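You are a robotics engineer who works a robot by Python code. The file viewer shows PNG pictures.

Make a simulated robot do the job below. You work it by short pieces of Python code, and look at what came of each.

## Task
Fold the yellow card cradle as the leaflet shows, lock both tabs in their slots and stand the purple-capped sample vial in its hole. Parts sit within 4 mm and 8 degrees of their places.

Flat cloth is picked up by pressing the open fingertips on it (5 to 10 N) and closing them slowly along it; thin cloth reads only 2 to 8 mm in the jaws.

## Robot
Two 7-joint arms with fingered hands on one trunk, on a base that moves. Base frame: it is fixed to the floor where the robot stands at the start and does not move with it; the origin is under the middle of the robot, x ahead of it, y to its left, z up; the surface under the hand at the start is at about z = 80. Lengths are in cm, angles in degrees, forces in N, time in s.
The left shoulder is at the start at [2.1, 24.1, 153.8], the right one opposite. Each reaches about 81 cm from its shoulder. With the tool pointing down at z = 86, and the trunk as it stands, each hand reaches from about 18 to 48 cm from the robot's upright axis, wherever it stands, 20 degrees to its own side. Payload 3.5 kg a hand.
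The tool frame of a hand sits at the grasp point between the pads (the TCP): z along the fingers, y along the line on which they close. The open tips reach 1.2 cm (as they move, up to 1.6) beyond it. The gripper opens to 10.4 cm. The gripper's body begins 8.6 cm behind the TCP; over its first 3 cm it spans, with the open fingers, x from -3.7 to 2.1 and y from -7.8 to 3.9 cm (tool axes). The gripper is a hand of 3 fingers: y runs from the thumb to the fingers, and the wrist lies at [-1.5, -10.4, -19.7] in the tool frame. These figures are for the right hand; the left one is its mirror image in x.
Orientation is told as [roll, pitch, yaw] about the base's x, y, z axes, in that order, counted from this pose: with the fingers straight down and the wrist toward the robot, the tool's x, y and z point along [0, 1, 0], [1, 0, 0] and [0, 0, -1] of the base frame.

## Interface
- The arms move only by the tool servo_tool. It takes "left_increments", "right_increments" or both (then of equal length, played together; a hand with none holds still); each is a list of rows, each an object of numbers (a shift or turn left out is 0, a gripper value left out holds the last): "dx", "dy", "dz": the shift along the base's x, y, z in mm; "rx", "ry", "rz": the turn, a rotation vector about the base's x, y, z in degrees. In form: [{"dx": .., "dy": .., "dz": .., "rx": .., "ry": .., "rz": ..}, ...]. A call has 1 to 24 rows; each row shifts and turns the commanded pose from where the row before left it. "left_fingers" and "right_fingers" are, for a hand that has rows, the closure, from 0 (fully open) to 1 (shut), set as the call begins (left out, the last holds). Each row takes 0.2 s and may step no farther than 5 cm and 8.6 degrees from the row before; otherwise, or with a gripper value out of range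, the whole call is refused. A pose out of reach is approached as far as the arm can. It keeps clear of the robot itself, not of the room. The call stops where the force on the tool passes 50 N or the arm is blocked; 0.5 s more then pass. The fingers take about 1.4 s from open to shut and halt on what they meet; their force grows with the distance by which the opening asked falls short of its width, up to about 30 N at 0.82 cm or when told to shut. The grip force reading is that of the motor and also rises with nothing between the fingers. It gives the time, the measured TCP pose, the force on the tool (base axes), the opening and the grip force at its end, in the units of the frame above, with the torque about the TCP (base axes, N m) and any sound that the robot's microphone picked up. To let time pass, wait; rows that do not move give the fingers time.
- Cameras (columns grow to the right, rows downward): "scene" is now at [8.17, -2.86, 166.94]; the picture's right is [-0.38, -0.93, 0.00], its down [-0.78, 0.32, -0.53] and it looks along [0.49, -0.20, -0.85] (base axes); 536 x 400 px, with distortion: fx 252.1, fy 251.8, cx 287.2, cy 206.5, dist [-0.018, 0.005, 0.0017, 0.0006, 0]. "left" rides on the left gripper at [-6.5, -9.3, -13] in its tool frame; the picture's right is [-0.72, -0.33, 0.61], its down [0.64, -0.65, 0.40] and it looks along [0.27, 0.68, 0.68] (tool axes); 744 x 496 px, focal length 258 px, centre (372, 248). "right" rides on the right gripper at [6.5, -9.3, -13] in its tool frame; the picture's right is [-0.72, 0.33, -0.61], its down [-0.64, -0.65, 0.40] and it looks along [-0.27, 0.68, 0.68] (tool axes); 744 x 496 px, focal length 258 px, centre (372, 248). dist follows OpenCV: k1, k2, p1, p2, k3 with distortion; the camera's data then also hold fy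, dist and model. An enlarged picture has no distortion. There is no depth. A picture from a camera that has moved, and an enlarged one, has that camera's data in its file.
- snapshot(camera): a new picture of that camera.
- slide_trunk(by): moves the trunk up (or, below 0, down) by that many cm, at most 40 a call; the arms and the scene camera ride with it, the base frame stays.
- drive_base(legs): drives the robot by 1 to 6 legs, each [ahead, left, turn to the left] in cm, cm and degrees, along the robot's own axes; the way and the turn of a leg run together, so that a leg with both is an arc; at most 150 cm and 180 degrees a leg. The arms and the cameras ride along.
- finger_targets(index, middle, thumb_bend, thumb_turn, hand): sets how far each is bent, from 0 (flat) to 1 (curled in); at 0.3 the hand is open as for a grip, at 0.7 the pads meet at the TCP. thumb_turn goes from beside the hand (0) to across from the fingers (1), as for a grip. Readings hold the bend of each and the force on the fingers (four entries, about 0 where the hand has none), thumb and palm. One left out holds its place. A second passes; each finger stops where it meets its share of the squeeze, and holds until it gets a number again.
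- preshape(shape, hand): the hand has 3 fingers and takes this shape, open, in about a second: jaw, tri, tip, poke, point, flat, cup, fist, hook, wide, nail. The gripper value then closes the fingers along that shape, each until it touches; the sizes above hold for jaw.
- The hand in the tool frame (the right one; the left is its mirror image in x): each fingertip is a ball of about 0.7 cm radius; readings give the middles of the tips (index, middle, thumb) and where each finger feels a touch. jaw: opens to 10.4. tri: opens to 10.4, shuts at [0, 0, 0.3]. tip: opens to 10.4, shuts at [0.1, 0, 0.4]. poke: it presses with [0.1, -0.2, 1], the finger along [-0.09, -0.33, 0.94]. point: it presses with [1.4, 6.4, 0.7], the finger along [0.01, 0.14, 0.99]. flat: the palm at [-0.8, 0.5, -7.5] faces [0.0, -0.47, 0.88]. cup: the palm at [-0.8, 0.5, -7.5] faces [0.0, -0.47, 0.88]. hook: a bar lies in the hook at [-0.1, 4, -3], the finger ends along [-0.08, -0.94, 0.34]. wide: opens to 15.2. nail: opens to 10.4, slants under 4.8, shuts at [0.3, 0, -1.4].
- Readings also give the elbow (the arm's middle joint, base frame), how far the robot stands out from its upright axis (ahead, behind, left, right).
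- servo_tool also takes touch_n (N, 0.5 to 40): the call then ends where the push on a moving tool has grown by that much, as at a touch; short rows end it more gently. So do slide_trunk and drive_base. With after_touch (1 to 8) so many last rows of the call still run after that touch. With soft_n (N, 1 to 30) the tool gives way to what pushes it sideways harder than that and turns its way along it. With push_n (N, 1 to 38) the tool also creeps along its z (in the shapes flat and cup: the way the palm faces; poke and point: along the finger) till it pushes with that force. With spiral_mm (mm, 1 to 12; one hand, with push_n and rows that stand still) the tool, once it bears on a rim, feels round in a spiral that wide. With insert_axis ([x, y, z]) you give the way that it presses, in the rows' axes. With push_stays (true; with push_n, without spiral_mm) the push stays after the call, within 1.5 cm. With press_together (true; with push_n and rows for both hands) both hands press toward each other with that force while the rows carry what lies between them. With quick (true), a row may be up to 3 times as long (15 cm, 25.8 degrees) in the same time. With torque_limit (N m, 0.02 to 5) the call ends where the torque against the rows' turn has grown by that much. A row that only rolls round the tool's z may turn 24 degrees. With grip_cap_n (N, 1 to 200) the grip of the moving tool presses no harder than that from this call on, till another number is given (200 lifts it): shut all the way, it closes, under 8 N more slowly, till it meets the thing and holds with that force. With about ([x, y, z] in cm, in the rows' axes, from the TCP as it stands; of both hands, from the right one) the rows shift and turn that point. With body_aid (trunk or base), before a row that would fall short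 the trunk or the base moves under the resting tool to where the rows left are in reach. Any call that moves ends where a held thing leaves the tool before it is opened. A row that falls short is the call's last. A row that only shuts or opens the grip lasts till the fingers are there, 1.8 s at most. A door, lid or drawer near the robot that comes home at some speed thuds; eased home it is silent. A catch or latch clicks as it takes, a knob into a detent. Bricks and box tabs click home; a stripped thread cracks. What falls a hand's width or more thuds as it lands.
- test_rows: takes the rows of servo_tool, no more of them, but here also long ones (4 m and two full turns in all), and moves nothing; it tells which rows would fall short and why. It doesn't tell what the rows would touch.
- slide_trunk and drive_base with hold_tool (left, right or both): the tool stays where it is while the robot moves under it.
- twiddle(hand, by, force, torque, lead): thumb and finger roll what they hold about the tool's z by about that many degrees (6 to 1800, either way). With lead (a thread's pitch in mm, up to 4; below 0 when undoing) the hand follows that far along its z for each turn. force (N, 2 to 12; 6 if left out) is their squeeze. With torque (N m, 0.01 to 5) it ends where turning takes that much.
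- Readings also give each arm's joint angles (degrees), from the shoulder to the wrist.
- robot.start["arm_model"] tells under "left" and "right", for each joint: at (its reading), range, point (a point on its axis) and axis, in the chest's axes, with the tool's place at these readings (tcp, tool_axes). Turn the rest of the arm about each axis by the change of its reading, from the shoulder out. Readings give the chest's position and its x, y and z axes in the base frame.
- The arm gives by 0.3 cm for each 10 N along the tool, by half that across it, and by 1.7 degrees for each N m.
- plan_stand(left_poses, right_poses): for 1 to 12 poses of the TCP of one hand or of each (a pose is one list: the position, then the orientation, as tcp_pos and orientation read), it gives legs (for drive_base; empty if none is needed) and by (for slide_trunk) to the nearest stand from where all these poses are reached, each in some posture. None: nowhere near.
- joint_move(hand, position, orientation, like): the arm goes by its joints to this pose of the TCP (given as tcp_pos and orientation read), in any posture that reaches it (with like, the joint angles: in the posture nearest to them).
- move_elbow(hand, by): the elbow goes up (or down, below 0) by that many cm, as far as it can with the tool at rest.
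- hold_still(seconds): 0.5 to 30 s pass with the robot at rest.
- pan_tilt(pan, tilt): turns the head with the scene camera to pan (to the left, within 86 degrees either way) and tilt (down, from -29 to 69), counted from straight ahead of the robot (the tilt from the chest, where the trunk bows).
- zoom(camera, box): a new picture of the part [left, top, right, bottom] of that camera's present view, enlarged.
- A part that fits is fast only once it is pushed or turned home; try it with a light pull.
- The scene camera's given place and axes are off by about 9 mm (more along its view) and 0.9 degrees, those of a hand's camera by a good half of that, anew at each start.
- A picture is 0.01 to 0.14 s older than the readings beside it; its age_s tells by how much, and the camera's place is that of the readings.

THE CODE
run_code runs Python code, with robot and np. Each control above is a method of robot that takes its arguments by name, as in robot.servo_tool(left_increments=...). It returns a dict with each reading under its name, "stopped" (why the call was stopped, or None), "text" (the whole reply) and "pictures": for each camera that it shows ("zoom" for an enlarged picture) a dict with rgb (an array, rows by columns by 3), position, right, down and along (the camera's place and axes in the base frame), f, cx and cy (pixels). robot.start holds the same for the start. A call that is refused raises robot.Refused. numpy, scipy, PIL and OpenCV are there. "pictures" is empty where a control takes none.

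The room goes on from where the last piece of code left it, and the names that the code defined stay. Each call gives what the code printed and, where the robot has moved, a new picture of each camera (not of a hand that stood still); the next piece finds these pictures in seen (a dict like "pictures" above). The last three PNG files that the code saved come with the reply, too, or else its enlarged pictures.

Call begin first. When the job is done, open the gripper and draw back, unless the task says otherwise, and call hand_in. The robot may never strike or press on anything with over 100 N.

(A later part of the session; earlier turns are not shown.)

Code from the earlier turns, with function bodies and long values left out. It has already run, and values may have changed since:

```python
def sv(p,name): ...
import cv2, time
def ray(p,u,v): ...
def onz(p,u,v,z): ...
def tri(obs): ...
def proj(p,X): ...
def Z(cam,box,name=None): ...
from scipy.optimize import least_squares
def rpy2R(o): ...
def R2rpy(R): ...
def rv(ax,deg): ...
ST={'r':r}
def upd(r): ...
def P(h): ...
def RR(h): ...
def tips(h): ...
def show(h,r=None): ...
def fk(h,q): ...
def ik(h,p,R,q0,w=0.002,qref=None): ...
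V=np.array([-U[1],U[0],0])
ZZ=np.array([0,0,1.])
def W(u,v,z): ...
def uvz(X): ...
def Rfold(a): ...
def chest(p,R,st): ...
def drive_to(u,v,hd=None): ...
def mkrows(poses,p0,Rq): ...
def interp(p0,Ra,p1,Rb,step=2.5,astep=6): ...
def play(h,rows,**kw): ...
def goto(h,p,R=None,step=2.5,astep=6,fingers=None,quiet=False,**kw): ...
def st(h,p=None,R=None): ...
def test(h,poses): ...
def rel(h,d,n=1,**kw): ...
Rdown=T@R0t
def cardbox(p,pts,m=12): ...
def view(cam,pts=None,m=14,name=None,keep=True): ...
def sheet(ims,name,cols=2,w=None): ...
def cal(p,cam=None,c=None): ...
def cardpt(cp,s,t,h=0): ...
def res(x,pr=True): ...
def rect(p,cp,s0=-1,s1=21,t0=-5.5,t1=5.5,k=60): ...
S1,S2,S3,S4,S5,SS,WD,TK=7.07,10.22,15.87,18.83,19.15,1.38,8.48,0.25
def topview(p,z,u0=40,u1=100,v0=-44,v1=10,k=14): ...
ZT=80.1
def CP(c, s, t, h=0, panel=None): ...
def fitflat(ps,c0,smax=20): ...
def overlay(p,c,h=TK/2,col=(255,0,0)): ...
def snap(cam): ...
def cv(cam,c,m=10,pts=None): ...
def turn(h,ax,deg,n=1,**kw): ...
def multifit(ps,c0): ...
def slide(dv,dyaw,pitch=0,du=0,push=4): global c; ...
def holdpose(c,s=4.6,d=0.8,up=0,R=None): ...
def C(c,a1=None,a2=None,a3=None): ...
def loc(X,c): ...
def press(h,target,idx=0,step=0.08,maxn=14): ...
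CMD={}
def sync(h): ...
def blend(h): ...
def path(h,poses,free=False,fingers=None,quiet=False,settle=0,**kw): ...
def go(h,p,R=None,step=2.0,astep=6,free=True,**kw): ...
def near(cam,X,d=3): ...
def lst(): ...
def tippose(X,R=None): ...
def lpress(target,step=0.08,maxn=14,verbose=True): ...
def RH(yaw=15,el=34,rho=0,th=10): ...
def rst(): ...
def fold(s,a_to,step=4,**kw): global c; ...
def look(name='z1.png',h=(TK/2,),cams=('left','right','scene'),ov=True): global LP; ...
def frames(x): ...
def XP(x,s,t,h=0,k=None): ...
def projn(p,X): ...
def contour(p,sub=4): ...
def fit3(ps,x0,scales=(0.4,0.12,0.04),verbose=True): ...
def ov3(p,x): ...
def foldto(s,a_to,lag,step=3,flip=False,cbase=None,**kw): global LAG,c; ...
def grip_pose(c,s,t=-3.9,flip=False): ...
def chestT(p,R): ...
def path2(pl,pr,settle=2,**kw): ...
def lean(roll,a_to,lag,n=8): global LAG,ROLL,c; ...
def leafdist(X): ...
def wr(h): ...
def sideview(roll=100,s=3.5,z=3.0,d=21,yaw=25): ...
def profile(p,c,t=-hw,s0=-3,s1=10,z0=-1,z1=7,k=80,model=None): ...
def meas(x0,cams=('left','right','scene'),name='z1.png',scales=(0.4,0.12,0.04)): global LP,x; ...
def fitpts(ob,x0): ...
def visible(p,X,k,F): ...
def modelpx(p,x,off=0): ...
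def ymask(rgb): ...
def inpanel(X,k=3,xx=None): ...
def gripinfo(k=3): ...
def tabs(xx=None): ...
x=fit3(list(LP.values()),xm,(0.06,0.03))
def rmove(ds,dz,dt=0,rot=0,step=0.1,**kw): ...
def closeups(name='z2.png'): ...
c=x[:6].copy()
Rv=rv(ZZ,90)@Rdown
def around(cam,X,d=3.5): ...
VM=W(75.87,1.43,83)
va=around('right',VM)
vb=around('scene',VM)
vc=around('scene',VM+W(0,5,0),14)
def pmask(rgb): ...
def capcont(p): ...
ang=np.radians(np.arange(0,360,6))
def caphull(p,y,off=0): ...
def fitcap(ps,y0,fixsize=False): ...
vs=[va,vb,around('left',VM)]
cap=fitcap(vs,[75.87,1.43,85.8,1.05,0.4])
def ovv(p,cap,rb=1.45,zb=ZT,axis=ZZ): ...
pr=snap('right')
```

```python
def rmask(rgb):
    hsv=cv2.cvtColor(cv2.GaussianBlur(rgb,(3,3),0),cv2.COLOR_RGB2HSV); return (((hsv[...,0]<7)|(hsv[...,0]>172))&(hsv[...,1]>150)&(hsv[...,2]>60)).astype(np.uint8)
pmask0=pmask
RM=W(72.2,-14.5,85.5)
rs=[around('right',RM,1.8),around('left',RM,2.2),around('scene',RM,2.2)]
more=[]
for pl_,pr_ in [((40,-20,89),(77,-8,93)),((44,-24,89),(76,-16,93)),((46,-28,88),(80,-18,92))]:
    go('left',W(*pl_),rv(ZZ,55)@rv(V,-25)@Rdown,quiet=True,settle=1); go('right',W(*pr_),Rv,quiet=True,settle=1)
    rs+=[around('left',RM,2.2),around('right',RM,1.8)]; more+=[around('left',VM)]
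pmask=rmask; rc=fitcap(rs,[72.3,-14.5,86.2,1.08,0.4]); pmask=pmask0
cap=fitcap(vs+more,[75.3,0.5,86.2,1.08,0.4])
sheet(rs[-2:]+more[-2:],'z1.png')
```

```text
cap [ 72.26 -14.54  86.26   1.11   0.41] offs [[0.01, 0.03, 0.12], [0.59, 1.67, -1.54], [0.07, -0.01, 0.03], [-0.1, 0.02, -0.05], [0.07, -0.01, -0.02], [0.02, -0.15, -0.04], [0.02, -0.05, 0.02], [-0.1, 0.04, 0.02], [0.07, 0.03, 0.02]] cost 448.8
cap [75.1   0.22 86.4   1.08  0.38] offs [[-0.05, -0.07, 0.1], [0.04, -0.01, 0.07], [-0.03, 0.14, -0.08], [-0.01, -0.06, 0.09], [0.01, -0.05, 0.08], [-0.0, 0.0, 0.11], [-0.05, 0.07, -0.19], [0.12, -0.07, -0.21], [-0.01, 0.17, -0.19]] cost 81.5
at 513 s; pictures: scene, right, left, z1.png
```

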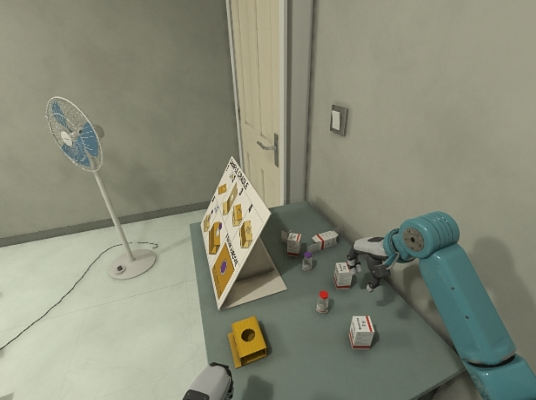

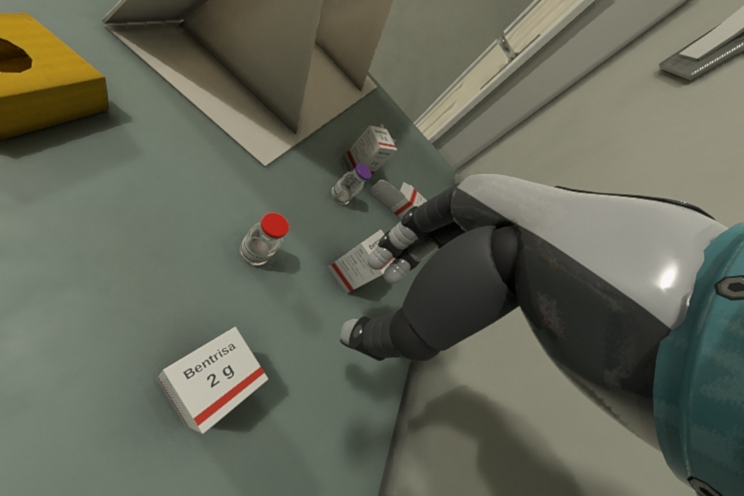

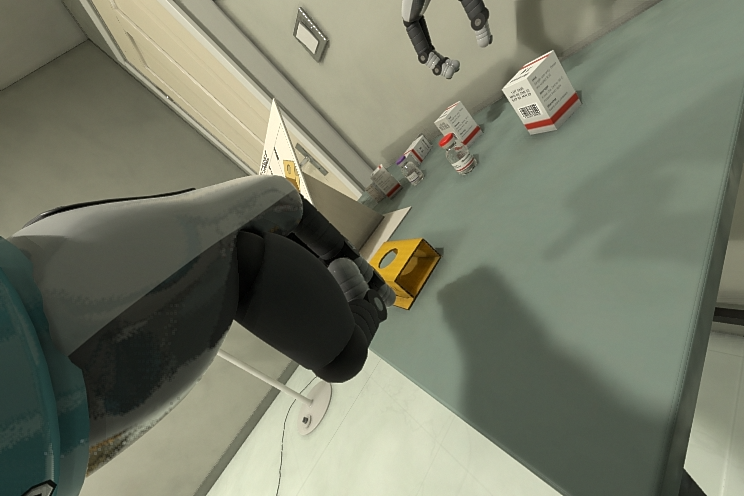

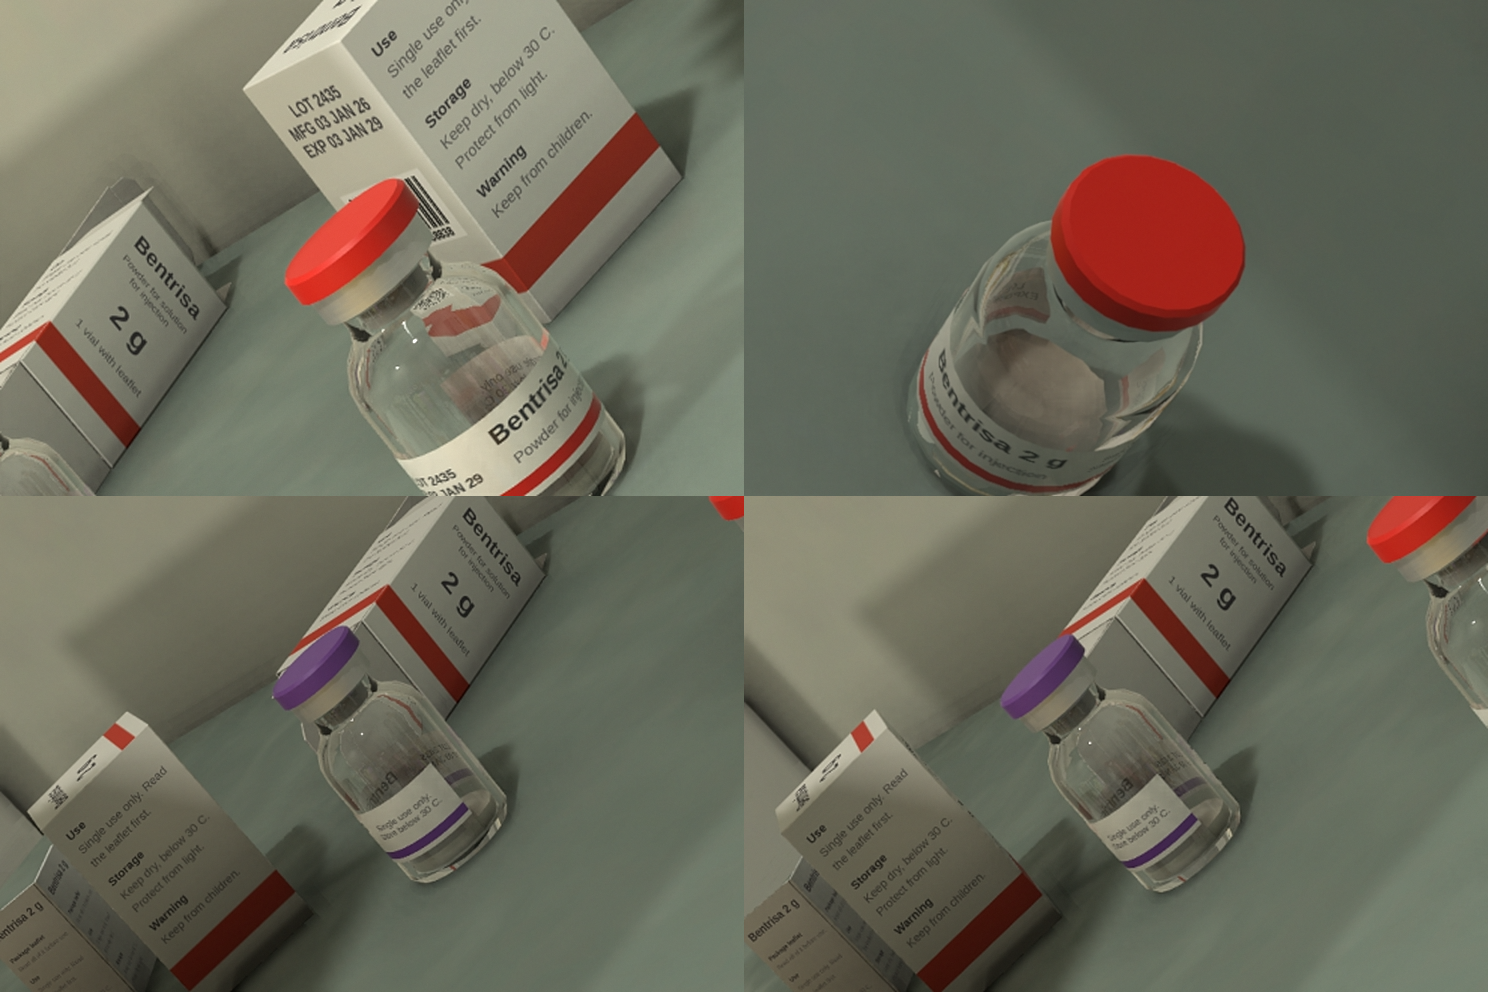

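```python
go('left',W(41,-21,89),rv(ZZ,55)@rv(V,-25)@Rdown,quiet=True,settle=1)
AXT=np.array([-0.22,0.1,0])
cap=np.array([75.15,0.35,86.25,1.08,0.4])
def vpose(u,v,z): return W(u,v,z)-Rv@AXT
go('right',vpose(75.15,-6,93),Rv,quiet=True,settle=1,fingers=0.66)
go('right',vpose(cap[0],cap[1],91),Rv,quiet=True,settle=1)
go('right',vpose(cap[0],cap[1],89),Rv,quiet=True,settle=1)
go('right',vpose(cap[0],cap[1],88.0),Rv,settle=2); print(uvz(ST['r']['right_elbow']),ST['r']['right_fingertips'])
VC=W(cap[0],cap[1],86.2)
def ovt(p,h='right'):
    im=p['rgb'].copy()
    for t in ST['r'][h+'_fingertips']:
        X=CMD[h][0]+CMD[h][1]@np.array(t); q=proj(p,X); rad=0.7*p['f']/((X-p['position'])@p['along'])
        cv2.circle(im,tuple(int(k*16) for k in q),int(rad*16),(0,255,255),1,cv2.LINE_AA,4)
    return dict(p,rgb=im)
vv=[around(k,VC,3) for k in ('right','left','scene')]
fitcap(vv,cap,True)
sheet([ovv(ovt(p),cap) for p in vv],'z1.png')
```

```text
right uvz [74.66  0.12 88.13] F(uvz) [ 0.92 -0.    0.5 ] w 3.57 grip 0.0 ff [0.1, 0.0, 0.0, 0.0, 0.0, 0.0] q [ 62.  11. -17.  50.  21. -65.  -1.] err [-0.27 -0.13  0.13] 0.1
    left_mean force [0.09, 0.25, -0.29]
    right_mean force [-0.31, -0.36, 0.35]
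    right joints allow a turn about the tool's z of [60.0, -30.0]
[ 75.   -37.79 104.33] [[0.62, 2.51, 0.39], [-1.17, 2.57, 0.44], [0.0, -2.57, 0.25]]
Traceback (most recent call last):
  File "code89", line 18, in <module>
    fitcap(vv,cap,True)
    ~~~~~~^^^^^^^^^^^^^
  File "code86", line 11, in fitcap
    Q=[capcont(p)[::3] for p in ps]
       ~~~~~~~^^^
  File "code86", line 5, in capcont
    cs,_=cv2.findContours(pmask(p['rgb']),cv2.RETR_EXTERNAL,cv2.CHAIN_APPROX_NONE); k=max(cs,key=cv2.contourArea); return k[:,0].astype(float)
                                                                                      ~~~^^^^^^^^^^^^^^^^^^^^^^^^
ValueError: max() iterable argument is empty
at 519 s; pictures: scene, right, left, 878_zoom.png, 880_zoom.png, 882_zoom.png
```

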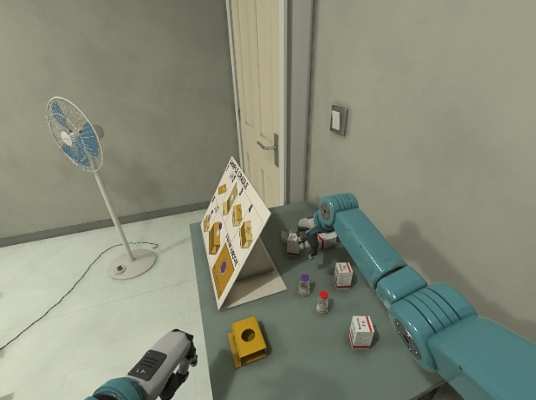

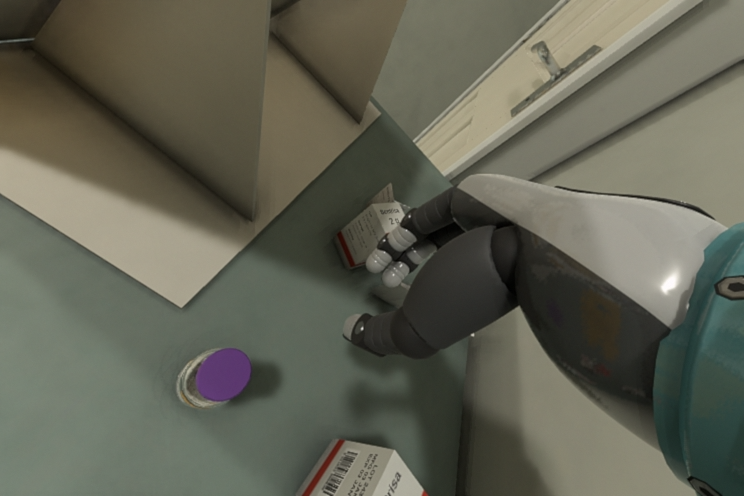

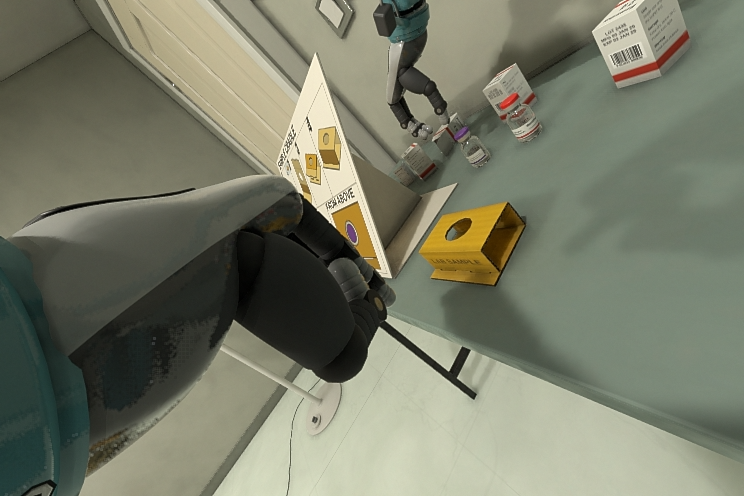

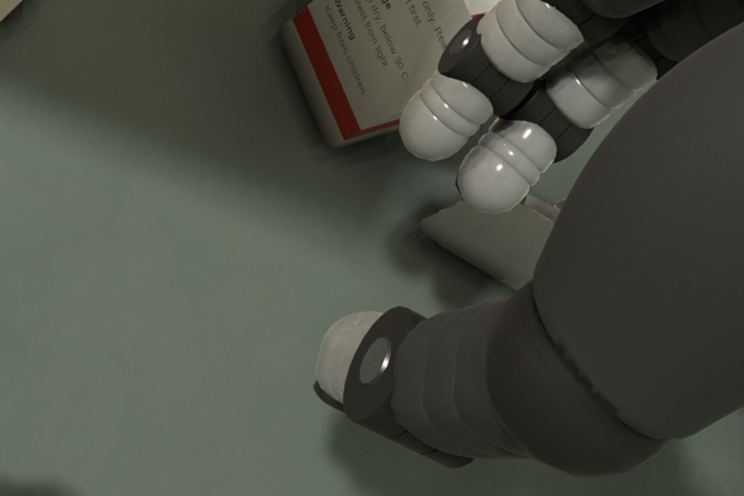

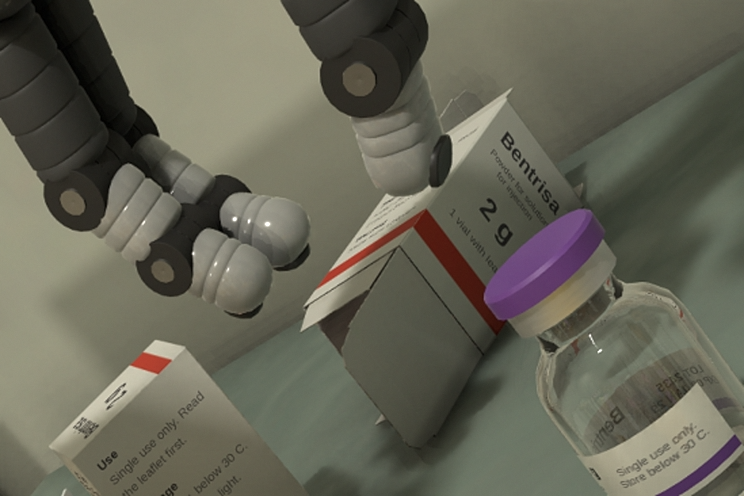

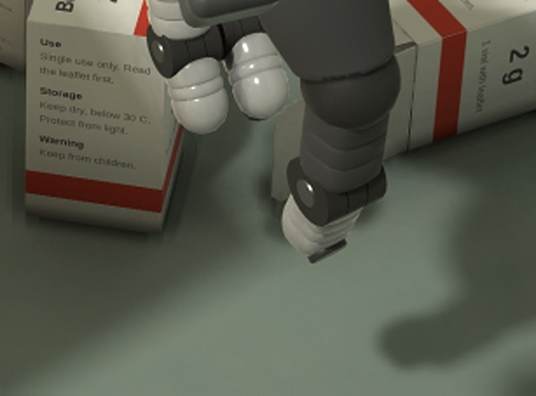

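```python
print(ST['r']['text'][-600:])
pr=snap('right'); g0=uvz(onz(pr,224,374,86.2)); print('vial now',g0)
upd(robot.hold_still(seconds=3)); print(ST['r'].get('heard'))
pr=snap('right'); q=capcont(pr).mean(0); print('3 s later',uvz(onz(pr,*q,86.1)))
VM=W(g0[0],g0[1],84)
vs=[around('right',VM),around('left',VM),around('scene',VM)]
go('right',W(75,0,93),Rv,settle=1); vs.append(around('right',VM))
go('right',W(74,-10,93),Rv,settle=1); vs.append(around('right',VM))
go('right',W(72,-14,93),Rv,settle=1); vs.append(around('right',VM))
cap=fitcap(vs,[g0[0],g0[1],86.25,1.08,0.4],True)
sheet([ovv(p,cap) for p in vs[1:5]],'z1.png')
```

```text
[0.56, 0.56, 0.56, 1.0]
right_finger forces: [0.1, 0.0, 0.0, 0.0, 0.0, 0.0]
right_fingertips: [[0.62, 2.51, 0.39], [-1.17, 2.57, 0.44], [0.0, -2.57, 0.25]]
right_joint angles: [62.1, 10.7, -17.0, 50.1, 21.2, -65.1, -1.1]
right_elbow: [65.04, -53.13, 104.33]
right joints allow a turn about the tool's z of: [60.0, -30.0]
trunk travel left (down, up): [-29.3, 46.1]
robot x, y, heading: [26.9, -74.72, 70.5]
stands out: [76.8, 24.0, 40.4, 34.8]
chest position: [28.59, -69.86, 119.9]
chest axes: [[0.3288, 0.935, -0.1327], [-0.9434, 0.3318, 0.0], [0.044, 0.1252, 0.9912]]
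head pan, tilt: [-15.0, 30.0]
vial now [70.29 -7.67 86.2 ]
None
3 s later [70.32 -7.69 86.1 ]
right uvz [75.08  0.1  92.89] F(uvz) [ 0.31 -0.03 -0.5 ] w 3.57 grip 0.1 ff [0.0, 0.0, 0.0, 0.1, 0.0, 0.1] q [ 65.  12. -16.  56.  22. -73.   0.] err [ 0.08  0.1  -0.11] 0.1
    right joints allow a turn about the tool's z of [60.0, -30.0]
right uvz [ 74.19 -10.    93.09] F(uvz) [-0.08 -0.12 -0.5 ] w 3.57 grip 0.1 ff [0.0, 0.0, 0.1, 0.0, 0.0, 0.0] q [ 46.  19. -13.  93.  23. -89.   8.] err [0.19 0.   0.09] 0.1
    right joints allow a turn about the tool's z of [120.0, -90.0]
right uvz [ 72.12 -13.97  93.16] F(uvz) [ 0.24 -0.15  0.1 ] w 3.57 grip 0.1 ff [0.0, 0.1, 0.0, 0.0, 0.0, 0.0] q [ 39.  20. -13. 105.  22. -94.  12.] err [0.12 0.03 0.16] 0.0
    right joints allow a turn about the tool's z of [110.0, -120.0]
cap [70.33 -7.64 86.34  1.08  0.4 ] offs [[-0.0, -0.0, 0.03], [-0.11, 0.06, -0.12], [0.05, -0.01, -0.01], [0.06, -0.09, 0.04], [0.05, 0.1, 0.08], [-0.06, -0.05, -0.05]] cost 13.4
at 526 s; pictures: scene, right, z1.png
```

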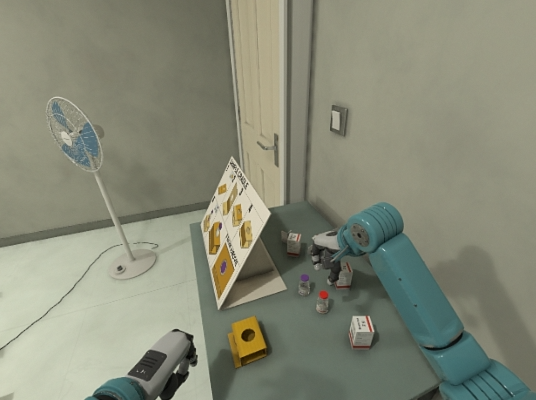

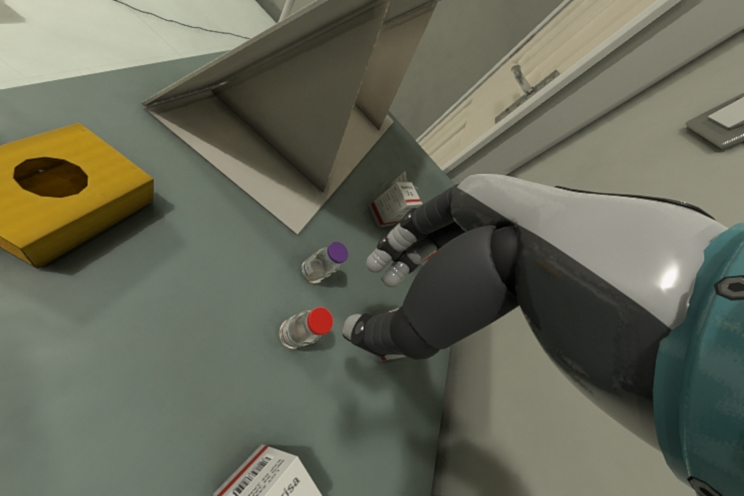

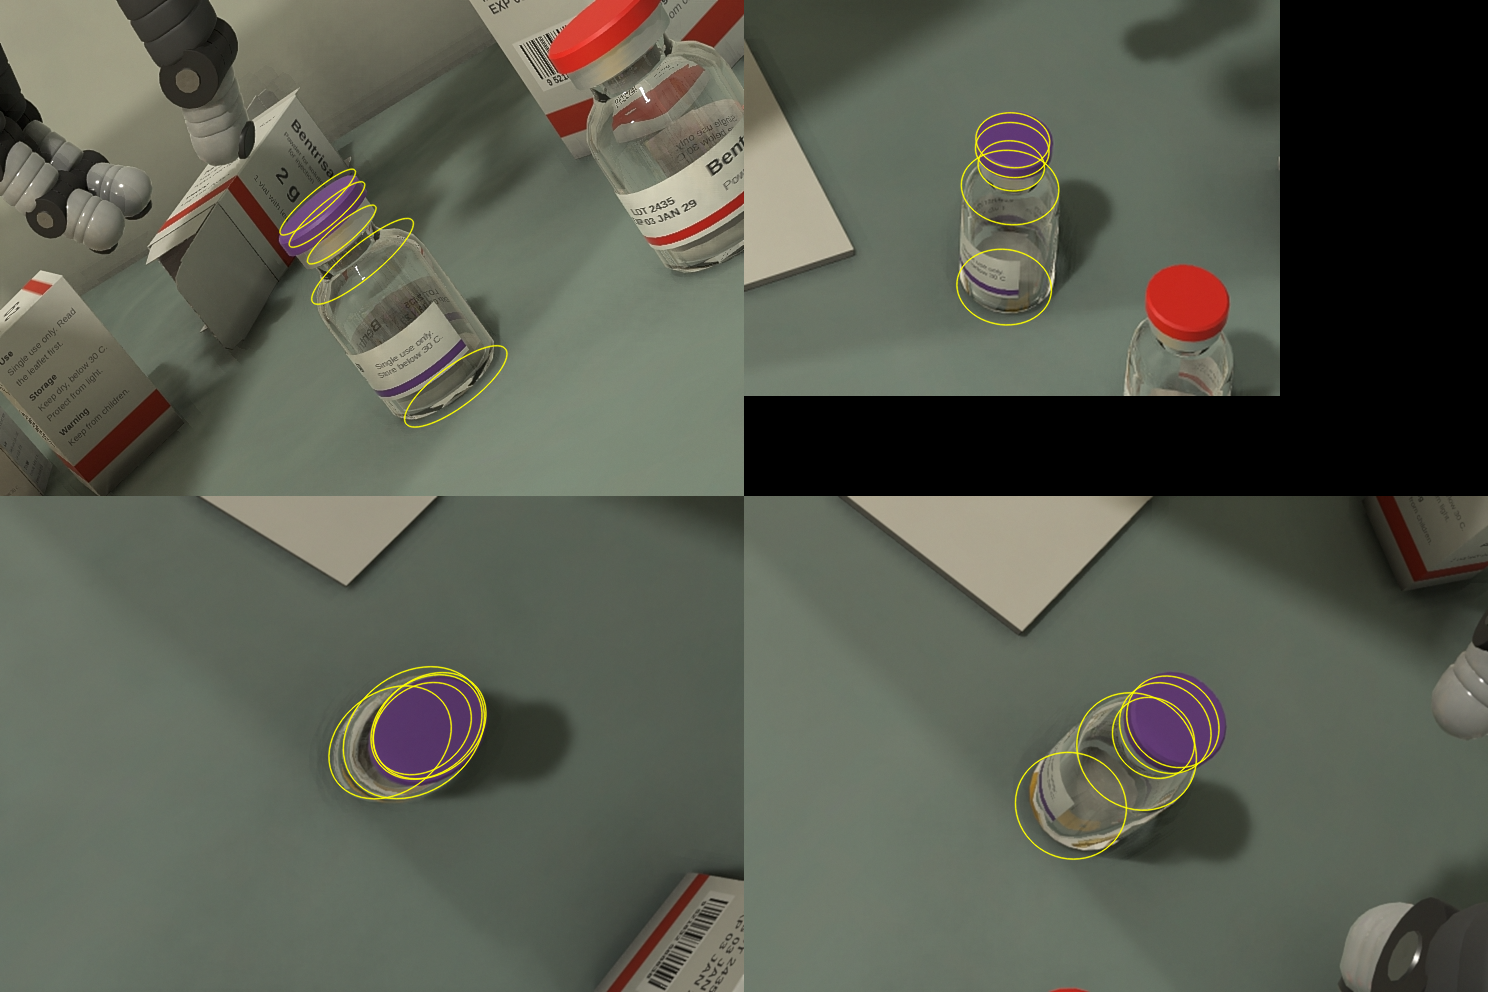

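```python
cap=np.array([70.33,-7.62,86.28,1.08,0.4])
def vcheck():
    pr=snap('right'); 
    try: q=capcont(pr); g=uvz(onz(pr,*q.mean(0),86.1))
    except Exception as e: print('no cap'); return False
    d=np.linalg.norm(g[:2]-cap[:2]); print('cap at',g,'heard',ST['r'].get('heard')); return d<0.8
ok=True
for z in (92,90,88.2):
    go('right',vpose(cap[0],cap[1],z),Rv,quiet=True,settle=2,fingers=0.66,step=1.0)
    if not vcheck(): ok=False; break
st('right',*CMD['right'][:2])
if ok:
    VC=W(cap[0],cap[1],86.2)
    vv=[around(k,VC,3) for k in ('right','left','scene')]
    fitcap(vv,cap,True)
    sheet([ovv(ovt(p),cap) for p in vv],'z1.png')
```

```text
cap at [70.42 -7.67 86.1 ] heard None
cap at [70.15 -7.7  86.1 ] heard None
cap at [70.32 -7.63 86.1 ] heard None
right uvz [70.22 -7.82 87.82] F(uvz) [-0.15 -0.24  0.8 ] w 3.57 grip 0.1 ff [0.1, 0.1, 0.1, 0.0, 0.0, 0.0] q [ 44.  14. -18.  85.  18. -80.  10.] err [ 0.09 -0.09 -0.33] 0.2
    left_mean force [-0.15, 0.41, 0.28]
    right_mean force [-0.4, 0.06, -0.48]
    right joints allow a turn about the tool's z of [100.0, -80.0]
cap [70.24 -7.67 86.36  1.07  0.4 ] offs [[0.03, -0.06, 0.14], [-0.1, 0.01, -0.11], [0.09, 0.06, -0.03]] cost 91.8
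at 530 s; pictures: scene, right, z1.png
```

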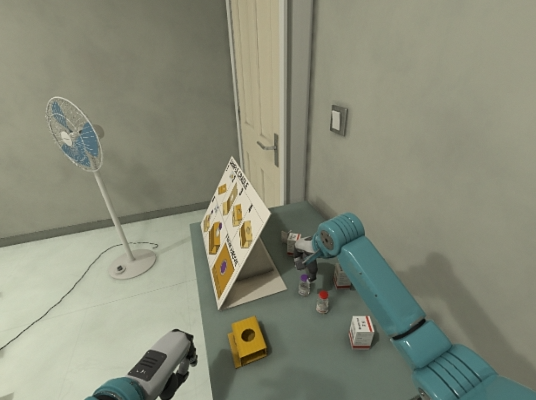

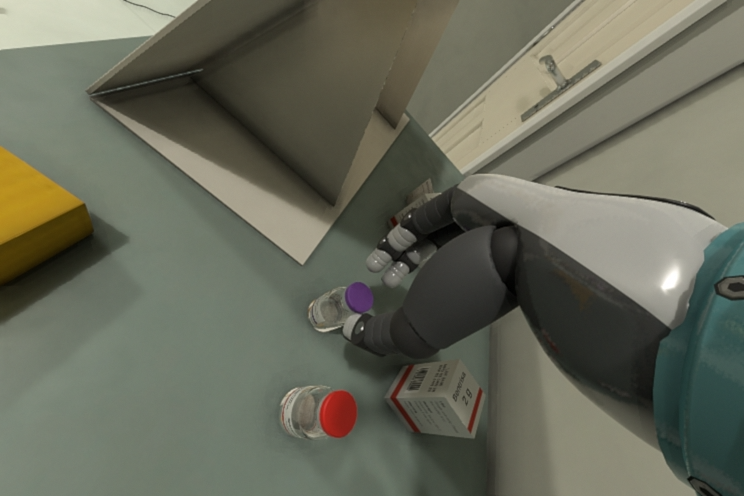

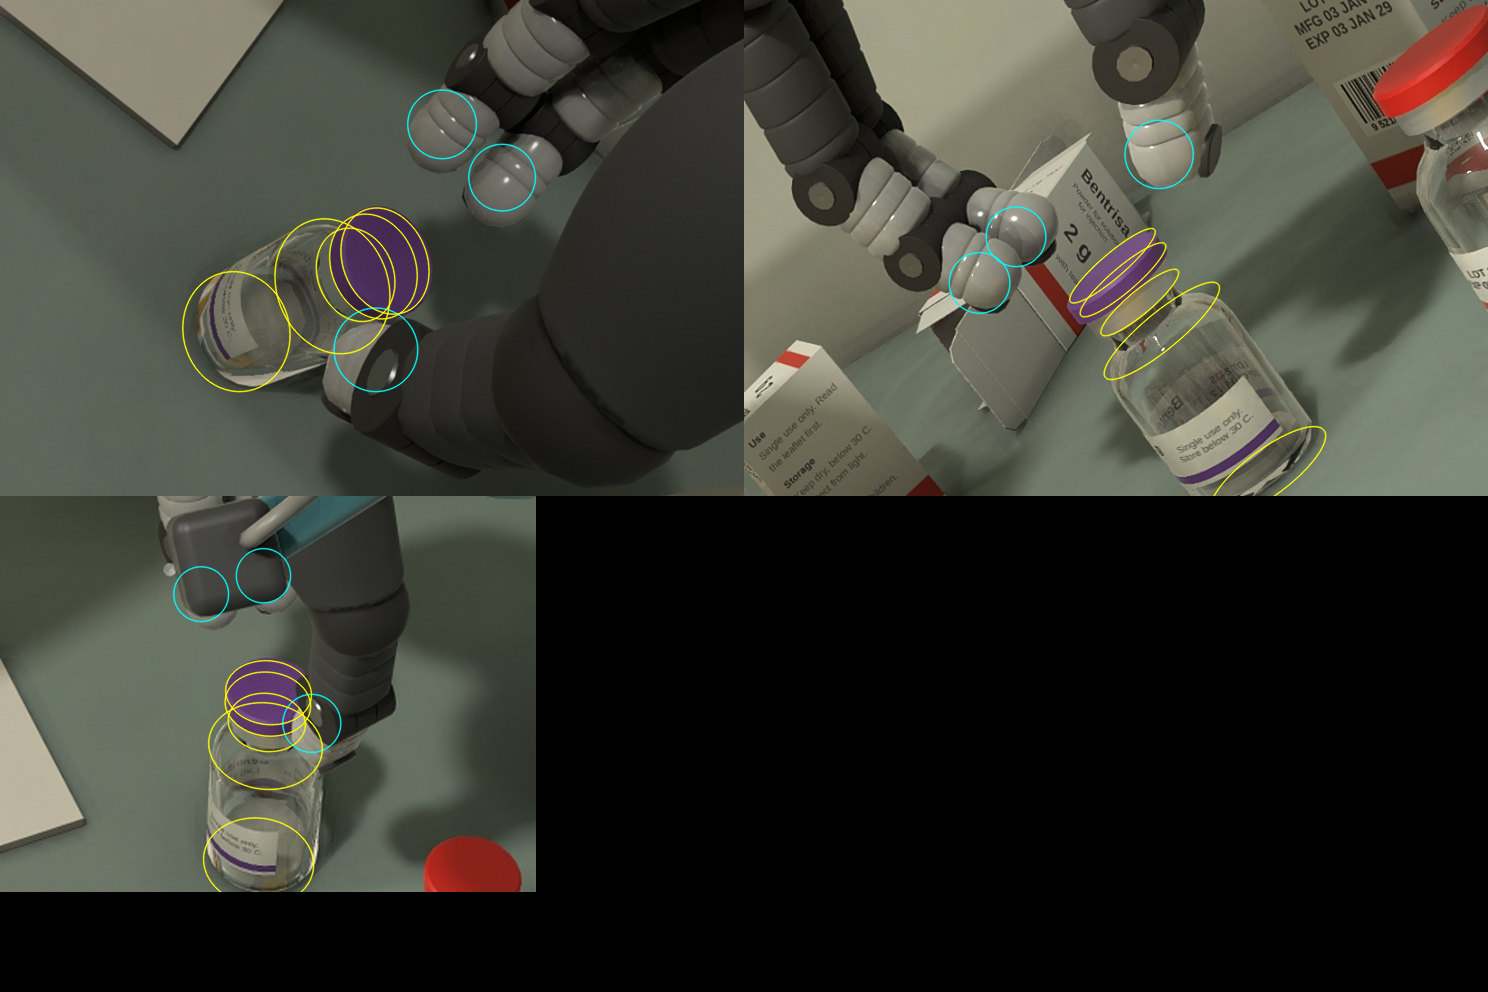

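```python
go('right',vpose(70.32,-7.65,86.3),Rv,settle=2,step=0.4)
if vcheck():
    upd(robot.servo_tool(right_increments=[{}]*3,right_fingers=0.74,grip_cap_n=5))
    r=upd(robot.servo_tool(right_increments=[{}]*9,right_fingers=1.0,grip_cap_n=5)); st('right'); print(r['right_fingertips'])
    vv=[around(k,W(70.3,-7.65,84.5),3.2) for k in ('right','left','scene')]
    sheet([ovv(p,cap) for p in vv],'z1.png')
```

```text
right uvz [70.08 -7.71 86.24] F(uvz) [-0.33  0.54  1.  ] w 3.57 grip 0.1 ff [0.1, 0.1, 0.1, 0.0, 0.0, 0.1] q [ 43.  14. -18.  84.  17. -77.  10.] err [-0.02  0.04 -0.06] 0.2
    left_mean force [0.07, 0.19, -0.16]
    right_mean force [-0.08, 0.36, 0.23]
    right joints allow a turn about the tool's z of [100.0, -70.0]
cap at [70.33 -7.73 86.1 ] heard None
right uvz [70.08 -7.7  86.25] F(uvz) [-0.28 -0.57 -0.3 ] w 1.58 grip 3.6 ff [2.0, 1.7, 0.0, 0.0, 3.7, 0.0] q [ 43.  14. -18.  84.  17. -77.  10.]
    left_mean force [0.13, -0.06, -0.13]
    right_mean force [-0.01, 0.11, 0.04]
    right_touch [[0.27, 1.02, 0.42], [-0.8, 1.05, 0.48], [-0.12, -1.07, 0.31]]
    right joints allow a turn about the tool's z of [100.0, -70.0]
[[0.58, 1.35, 0.41], [-1.03, 1.57, 0.39], [0.03, -1.8, 0.31]]
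at 536 s; pictures: scene, right, z1.png
```

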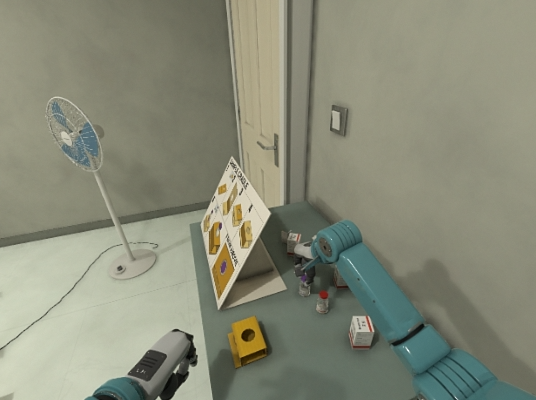

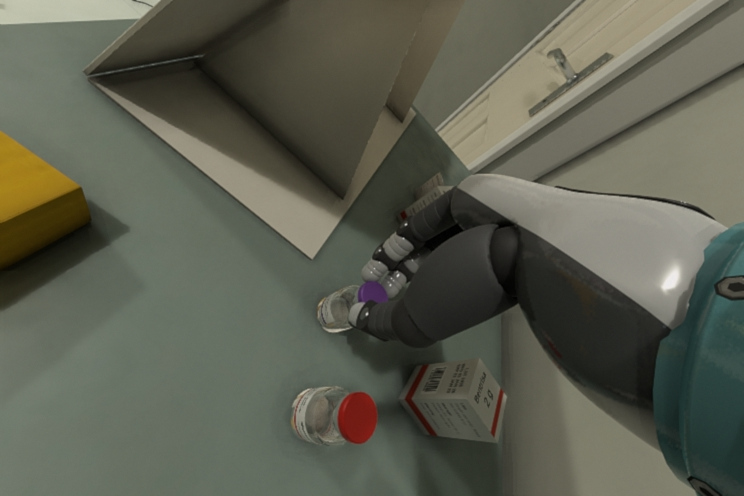

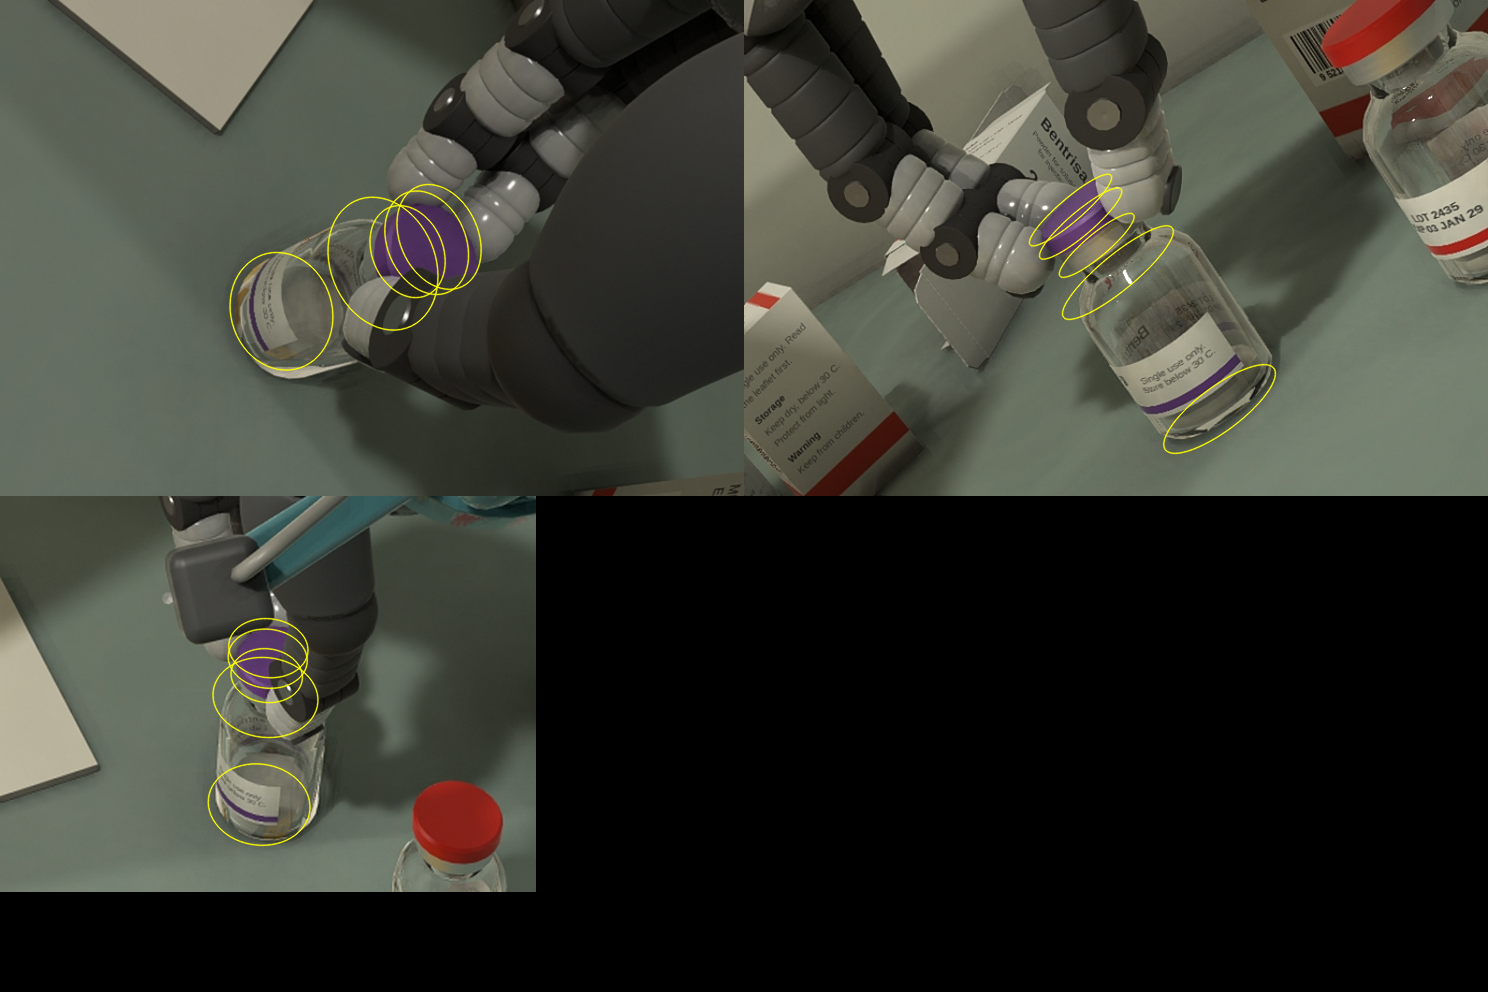

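```python
upd(robot.servo_tool(right_increments=[{}]*5,right_fingers=1.0,grip_cap_n=8)); st('right')
go('left',W(35,-12,87),rv(ZZ,50)@rv(V,-35)@Rdown,settle=1)
go('right',CMD['right'][0]+W(0,0,1.5),step=0.3,free=False,settle=1)
go('right',CMD['right'][0]+W(0,0,6.5),step=0.8,free=False,settle=1,quiet=True)
for u,v in [(69,-16.2),(63,-16.2),(57,-16.2),(52.5,-16.2)]:
    r=go('right',vpose(u,v,94.3),Rv,step=1.0,quiet=True,settle=1); e=uvz(r['right_elbow']); print(uvz(P('right')),'elbow',e,r['stands out'],r['right_finger forces'],r.get('heard'))
    if e[0]>85 or r['stopped']: break
```

```text
right uvz [70.08 -7.7  86.25] F(uvz) [ 0.6  -0.38  0.1 ] w 1.48 grip 5.8 ff [2.7, 2.1, 0.1, 0.0, 5.2, 0.0] q [ 43.  14. -18.  84.  17. -77.  10.]
    left_mean force [0.05, -0.04, 0.01]
    right_mean force [0.13, 0.01, 0.09]
    right_touch [[0.28, 1.09, 0.48], [-0.96, 0.99, 0.41], [-0.08, -0.99, 0.29]]
    right joints allow a turn about the tool's z of [100.0, -70.0]
left uvz [ 34.8  -11.96  86.58] F(uvz) [ 0.18 -0.37 -1.2 ] w 0.01 grip 0.0 ff [0.1, 0.0, 0.1, 0.1, 0.1, 0.1] q [ 20.  37. -31. 109.  32. -25.   6.] err [-0.2   0.04 -0.42] 0.3
    right_touch [[0.34, 0.99, 0.37], [-0.9, 0.99, 0.39], [-0.16, -1.03, 0.3]]
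    left joints allow a turn about the tool's z of [20.0, -40.0]
right uvz [70.06 -7.79 87.78] F(uvz) [-0.4 -0.5  0. ] w 1.48 grip 5.7 ff [2.7, 2.3, 0.1, 0.0, 5.1, 0.0] q [ 44.  14. -18.  85.  17. -80.  10.] err [-0.04 -0.05 -0.01] 0.2
    right_touch [[0.27, 1.01, 0.41], [-0.9, 0.99, 0.34], [-0.09, -1.04, 0.25]]
    right joints allow a turn about the tool's z of [100.0, -80.0]
[ 68.83 -16.2   94.32] elbow [ 77.34 -47.19  95.54] [58.9, 24.0, 48.8, 38.6] [3.5, 2.3, 0.0, 0.1, 5.5, 0.1] None
[ 62.65 -16.25  94.37] elbow [ 74.68 -45.38  96.24] [58.3, 24.0, 48.8, 35.9] [3.5, 2.3, 0.1, 0.1, 5.6, 0.0] None
[ 56.72 -16.49  94.3 ] elbow [ 73.95 -43.58  97.58] [57.2, 24.0, 48.8, 35.0] [3.5, 2.3, 0.1, 0.0, 5.4, 0.0] None
[ 52.24 -16.51  94.13] elbow [ 73.48 -40.97 100.21] [56.8, 24.0, 48.7, 34.3] [3.5, 2.4, 0.0, 0.0, 5.3, 0.0] None
at 549 s; pictures: scene, right, left
```

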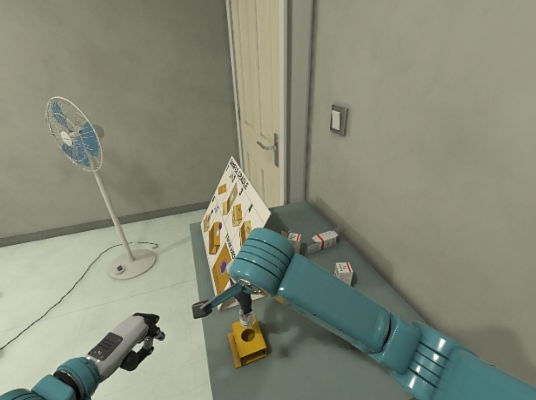

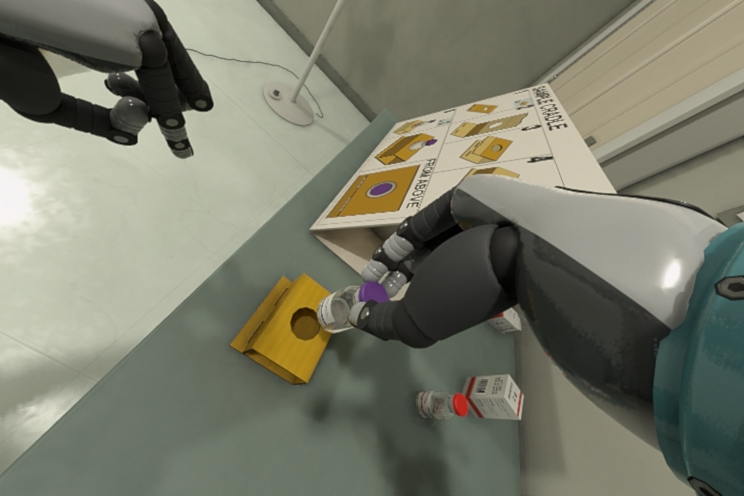

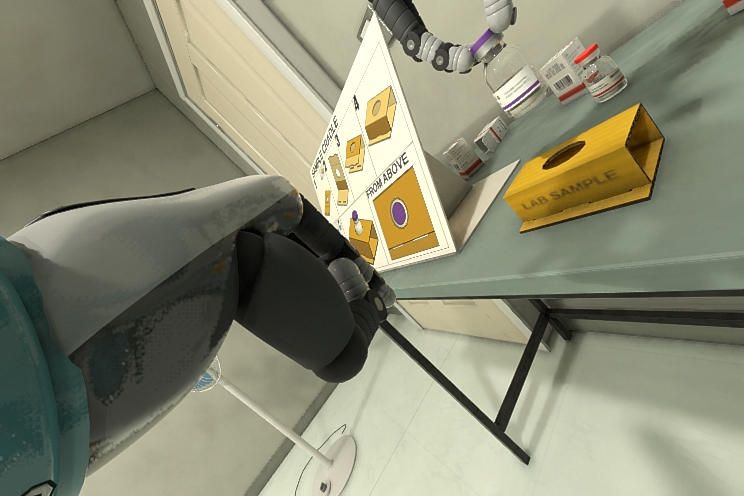

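```python
go('right',vpose(52.45,-16.15,90.3),Rv,step=0.6,settle=2)
def vplane(p,Hc,k=110,a=2.4,z0=-1.6,z1=7.0):
    d=Hc-p['position']; d[2]=0; d/=np.linalg.norm(d); e=np.cross(d,ZZ)
    q=np.float32([proj(p,Hc+e*i+ZZ*j) for i,j in [(-a,z1),(a,z1),(a,z0),(-a,z0)]])
    w,h=int(2*a*k),int((z1-z0)*k)
    im=cv2.warpPerspective(p['rgb'],cv2.getPerspectiveTransform(q,np.float32([[0,0],[w,0],[w,h],[0,h]])),(w,h),flags=cv2.INTER_CUBIC)
    im=(255*(im/255.)**0.75).astype(np.uint8)
    for i in (-1.5,0,1.5): im[::4,int((i+a)*k)]=(255,0,0)
    im[int(z1*k),::4]=(255,0,0)
    print(p['cam'],'picture right =',uvz(e)); return im
def vlook(name='z1.png'):
    Hc=XP(x,13.05,0,-TK/2); print('hole',uvz(Hc))
    pts=[Hc+W(a,b,e) for a in (-1.9,1.9) for b in (-1.9,1.9) for e in (-1,6.5)]
    global VP
    VP=[cv(k,c,pts=pts,m=0) for k in ('left','scene','right')]
    sheet([vplane(p,Hc) for p in VP],name,cols=3)
meas(np.r_[c,0,0,0],name=None,scales=(0.15,0.04)); c=x[:6].copy(); vlook()
```

```text
right uvz [ 52.3  -16.26  90.2 ] F(uvz) [-0.24  0.15  0.5 ] w 1.56 grip 5.9 ff [3.6, 2.4, 0.1, 0.0, 5.4, 0.0] q [ 51.  14. -53. 105.  16. -94.  50.] err [ 0.07 -0.01 -0.1 ] 0.2
    left_mean force [0.4, 0.05, -0.02]
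    right_mean force [-0.31, 0.4, -0.48]
    right_touch [[0.39, 1.01, 0.41], [-0.93, 1.04, 0.35], [-0.07, -0.98, 0.35]]
    right joints allow a turn about the tool's z of [130.0, -150.0]
fit3 u,v,yaw [ 48.26 -16.37   0.5 ] angles [91.  89.7 90.2] dz,roll,pitch [-0.    0.09 -0.55] inl [0.63, 0.76, 0.62]
hole [ 52.41 -16.33  83.5 ]
left picture right = [ 0.44 -0.9   0.  ]
scene picture right = [ 0.99 -0.15  0.  ]
right picture right = [ 0.83 -0.56  0.  ]
at 551 s; pictures: scene, right, z1.png
```

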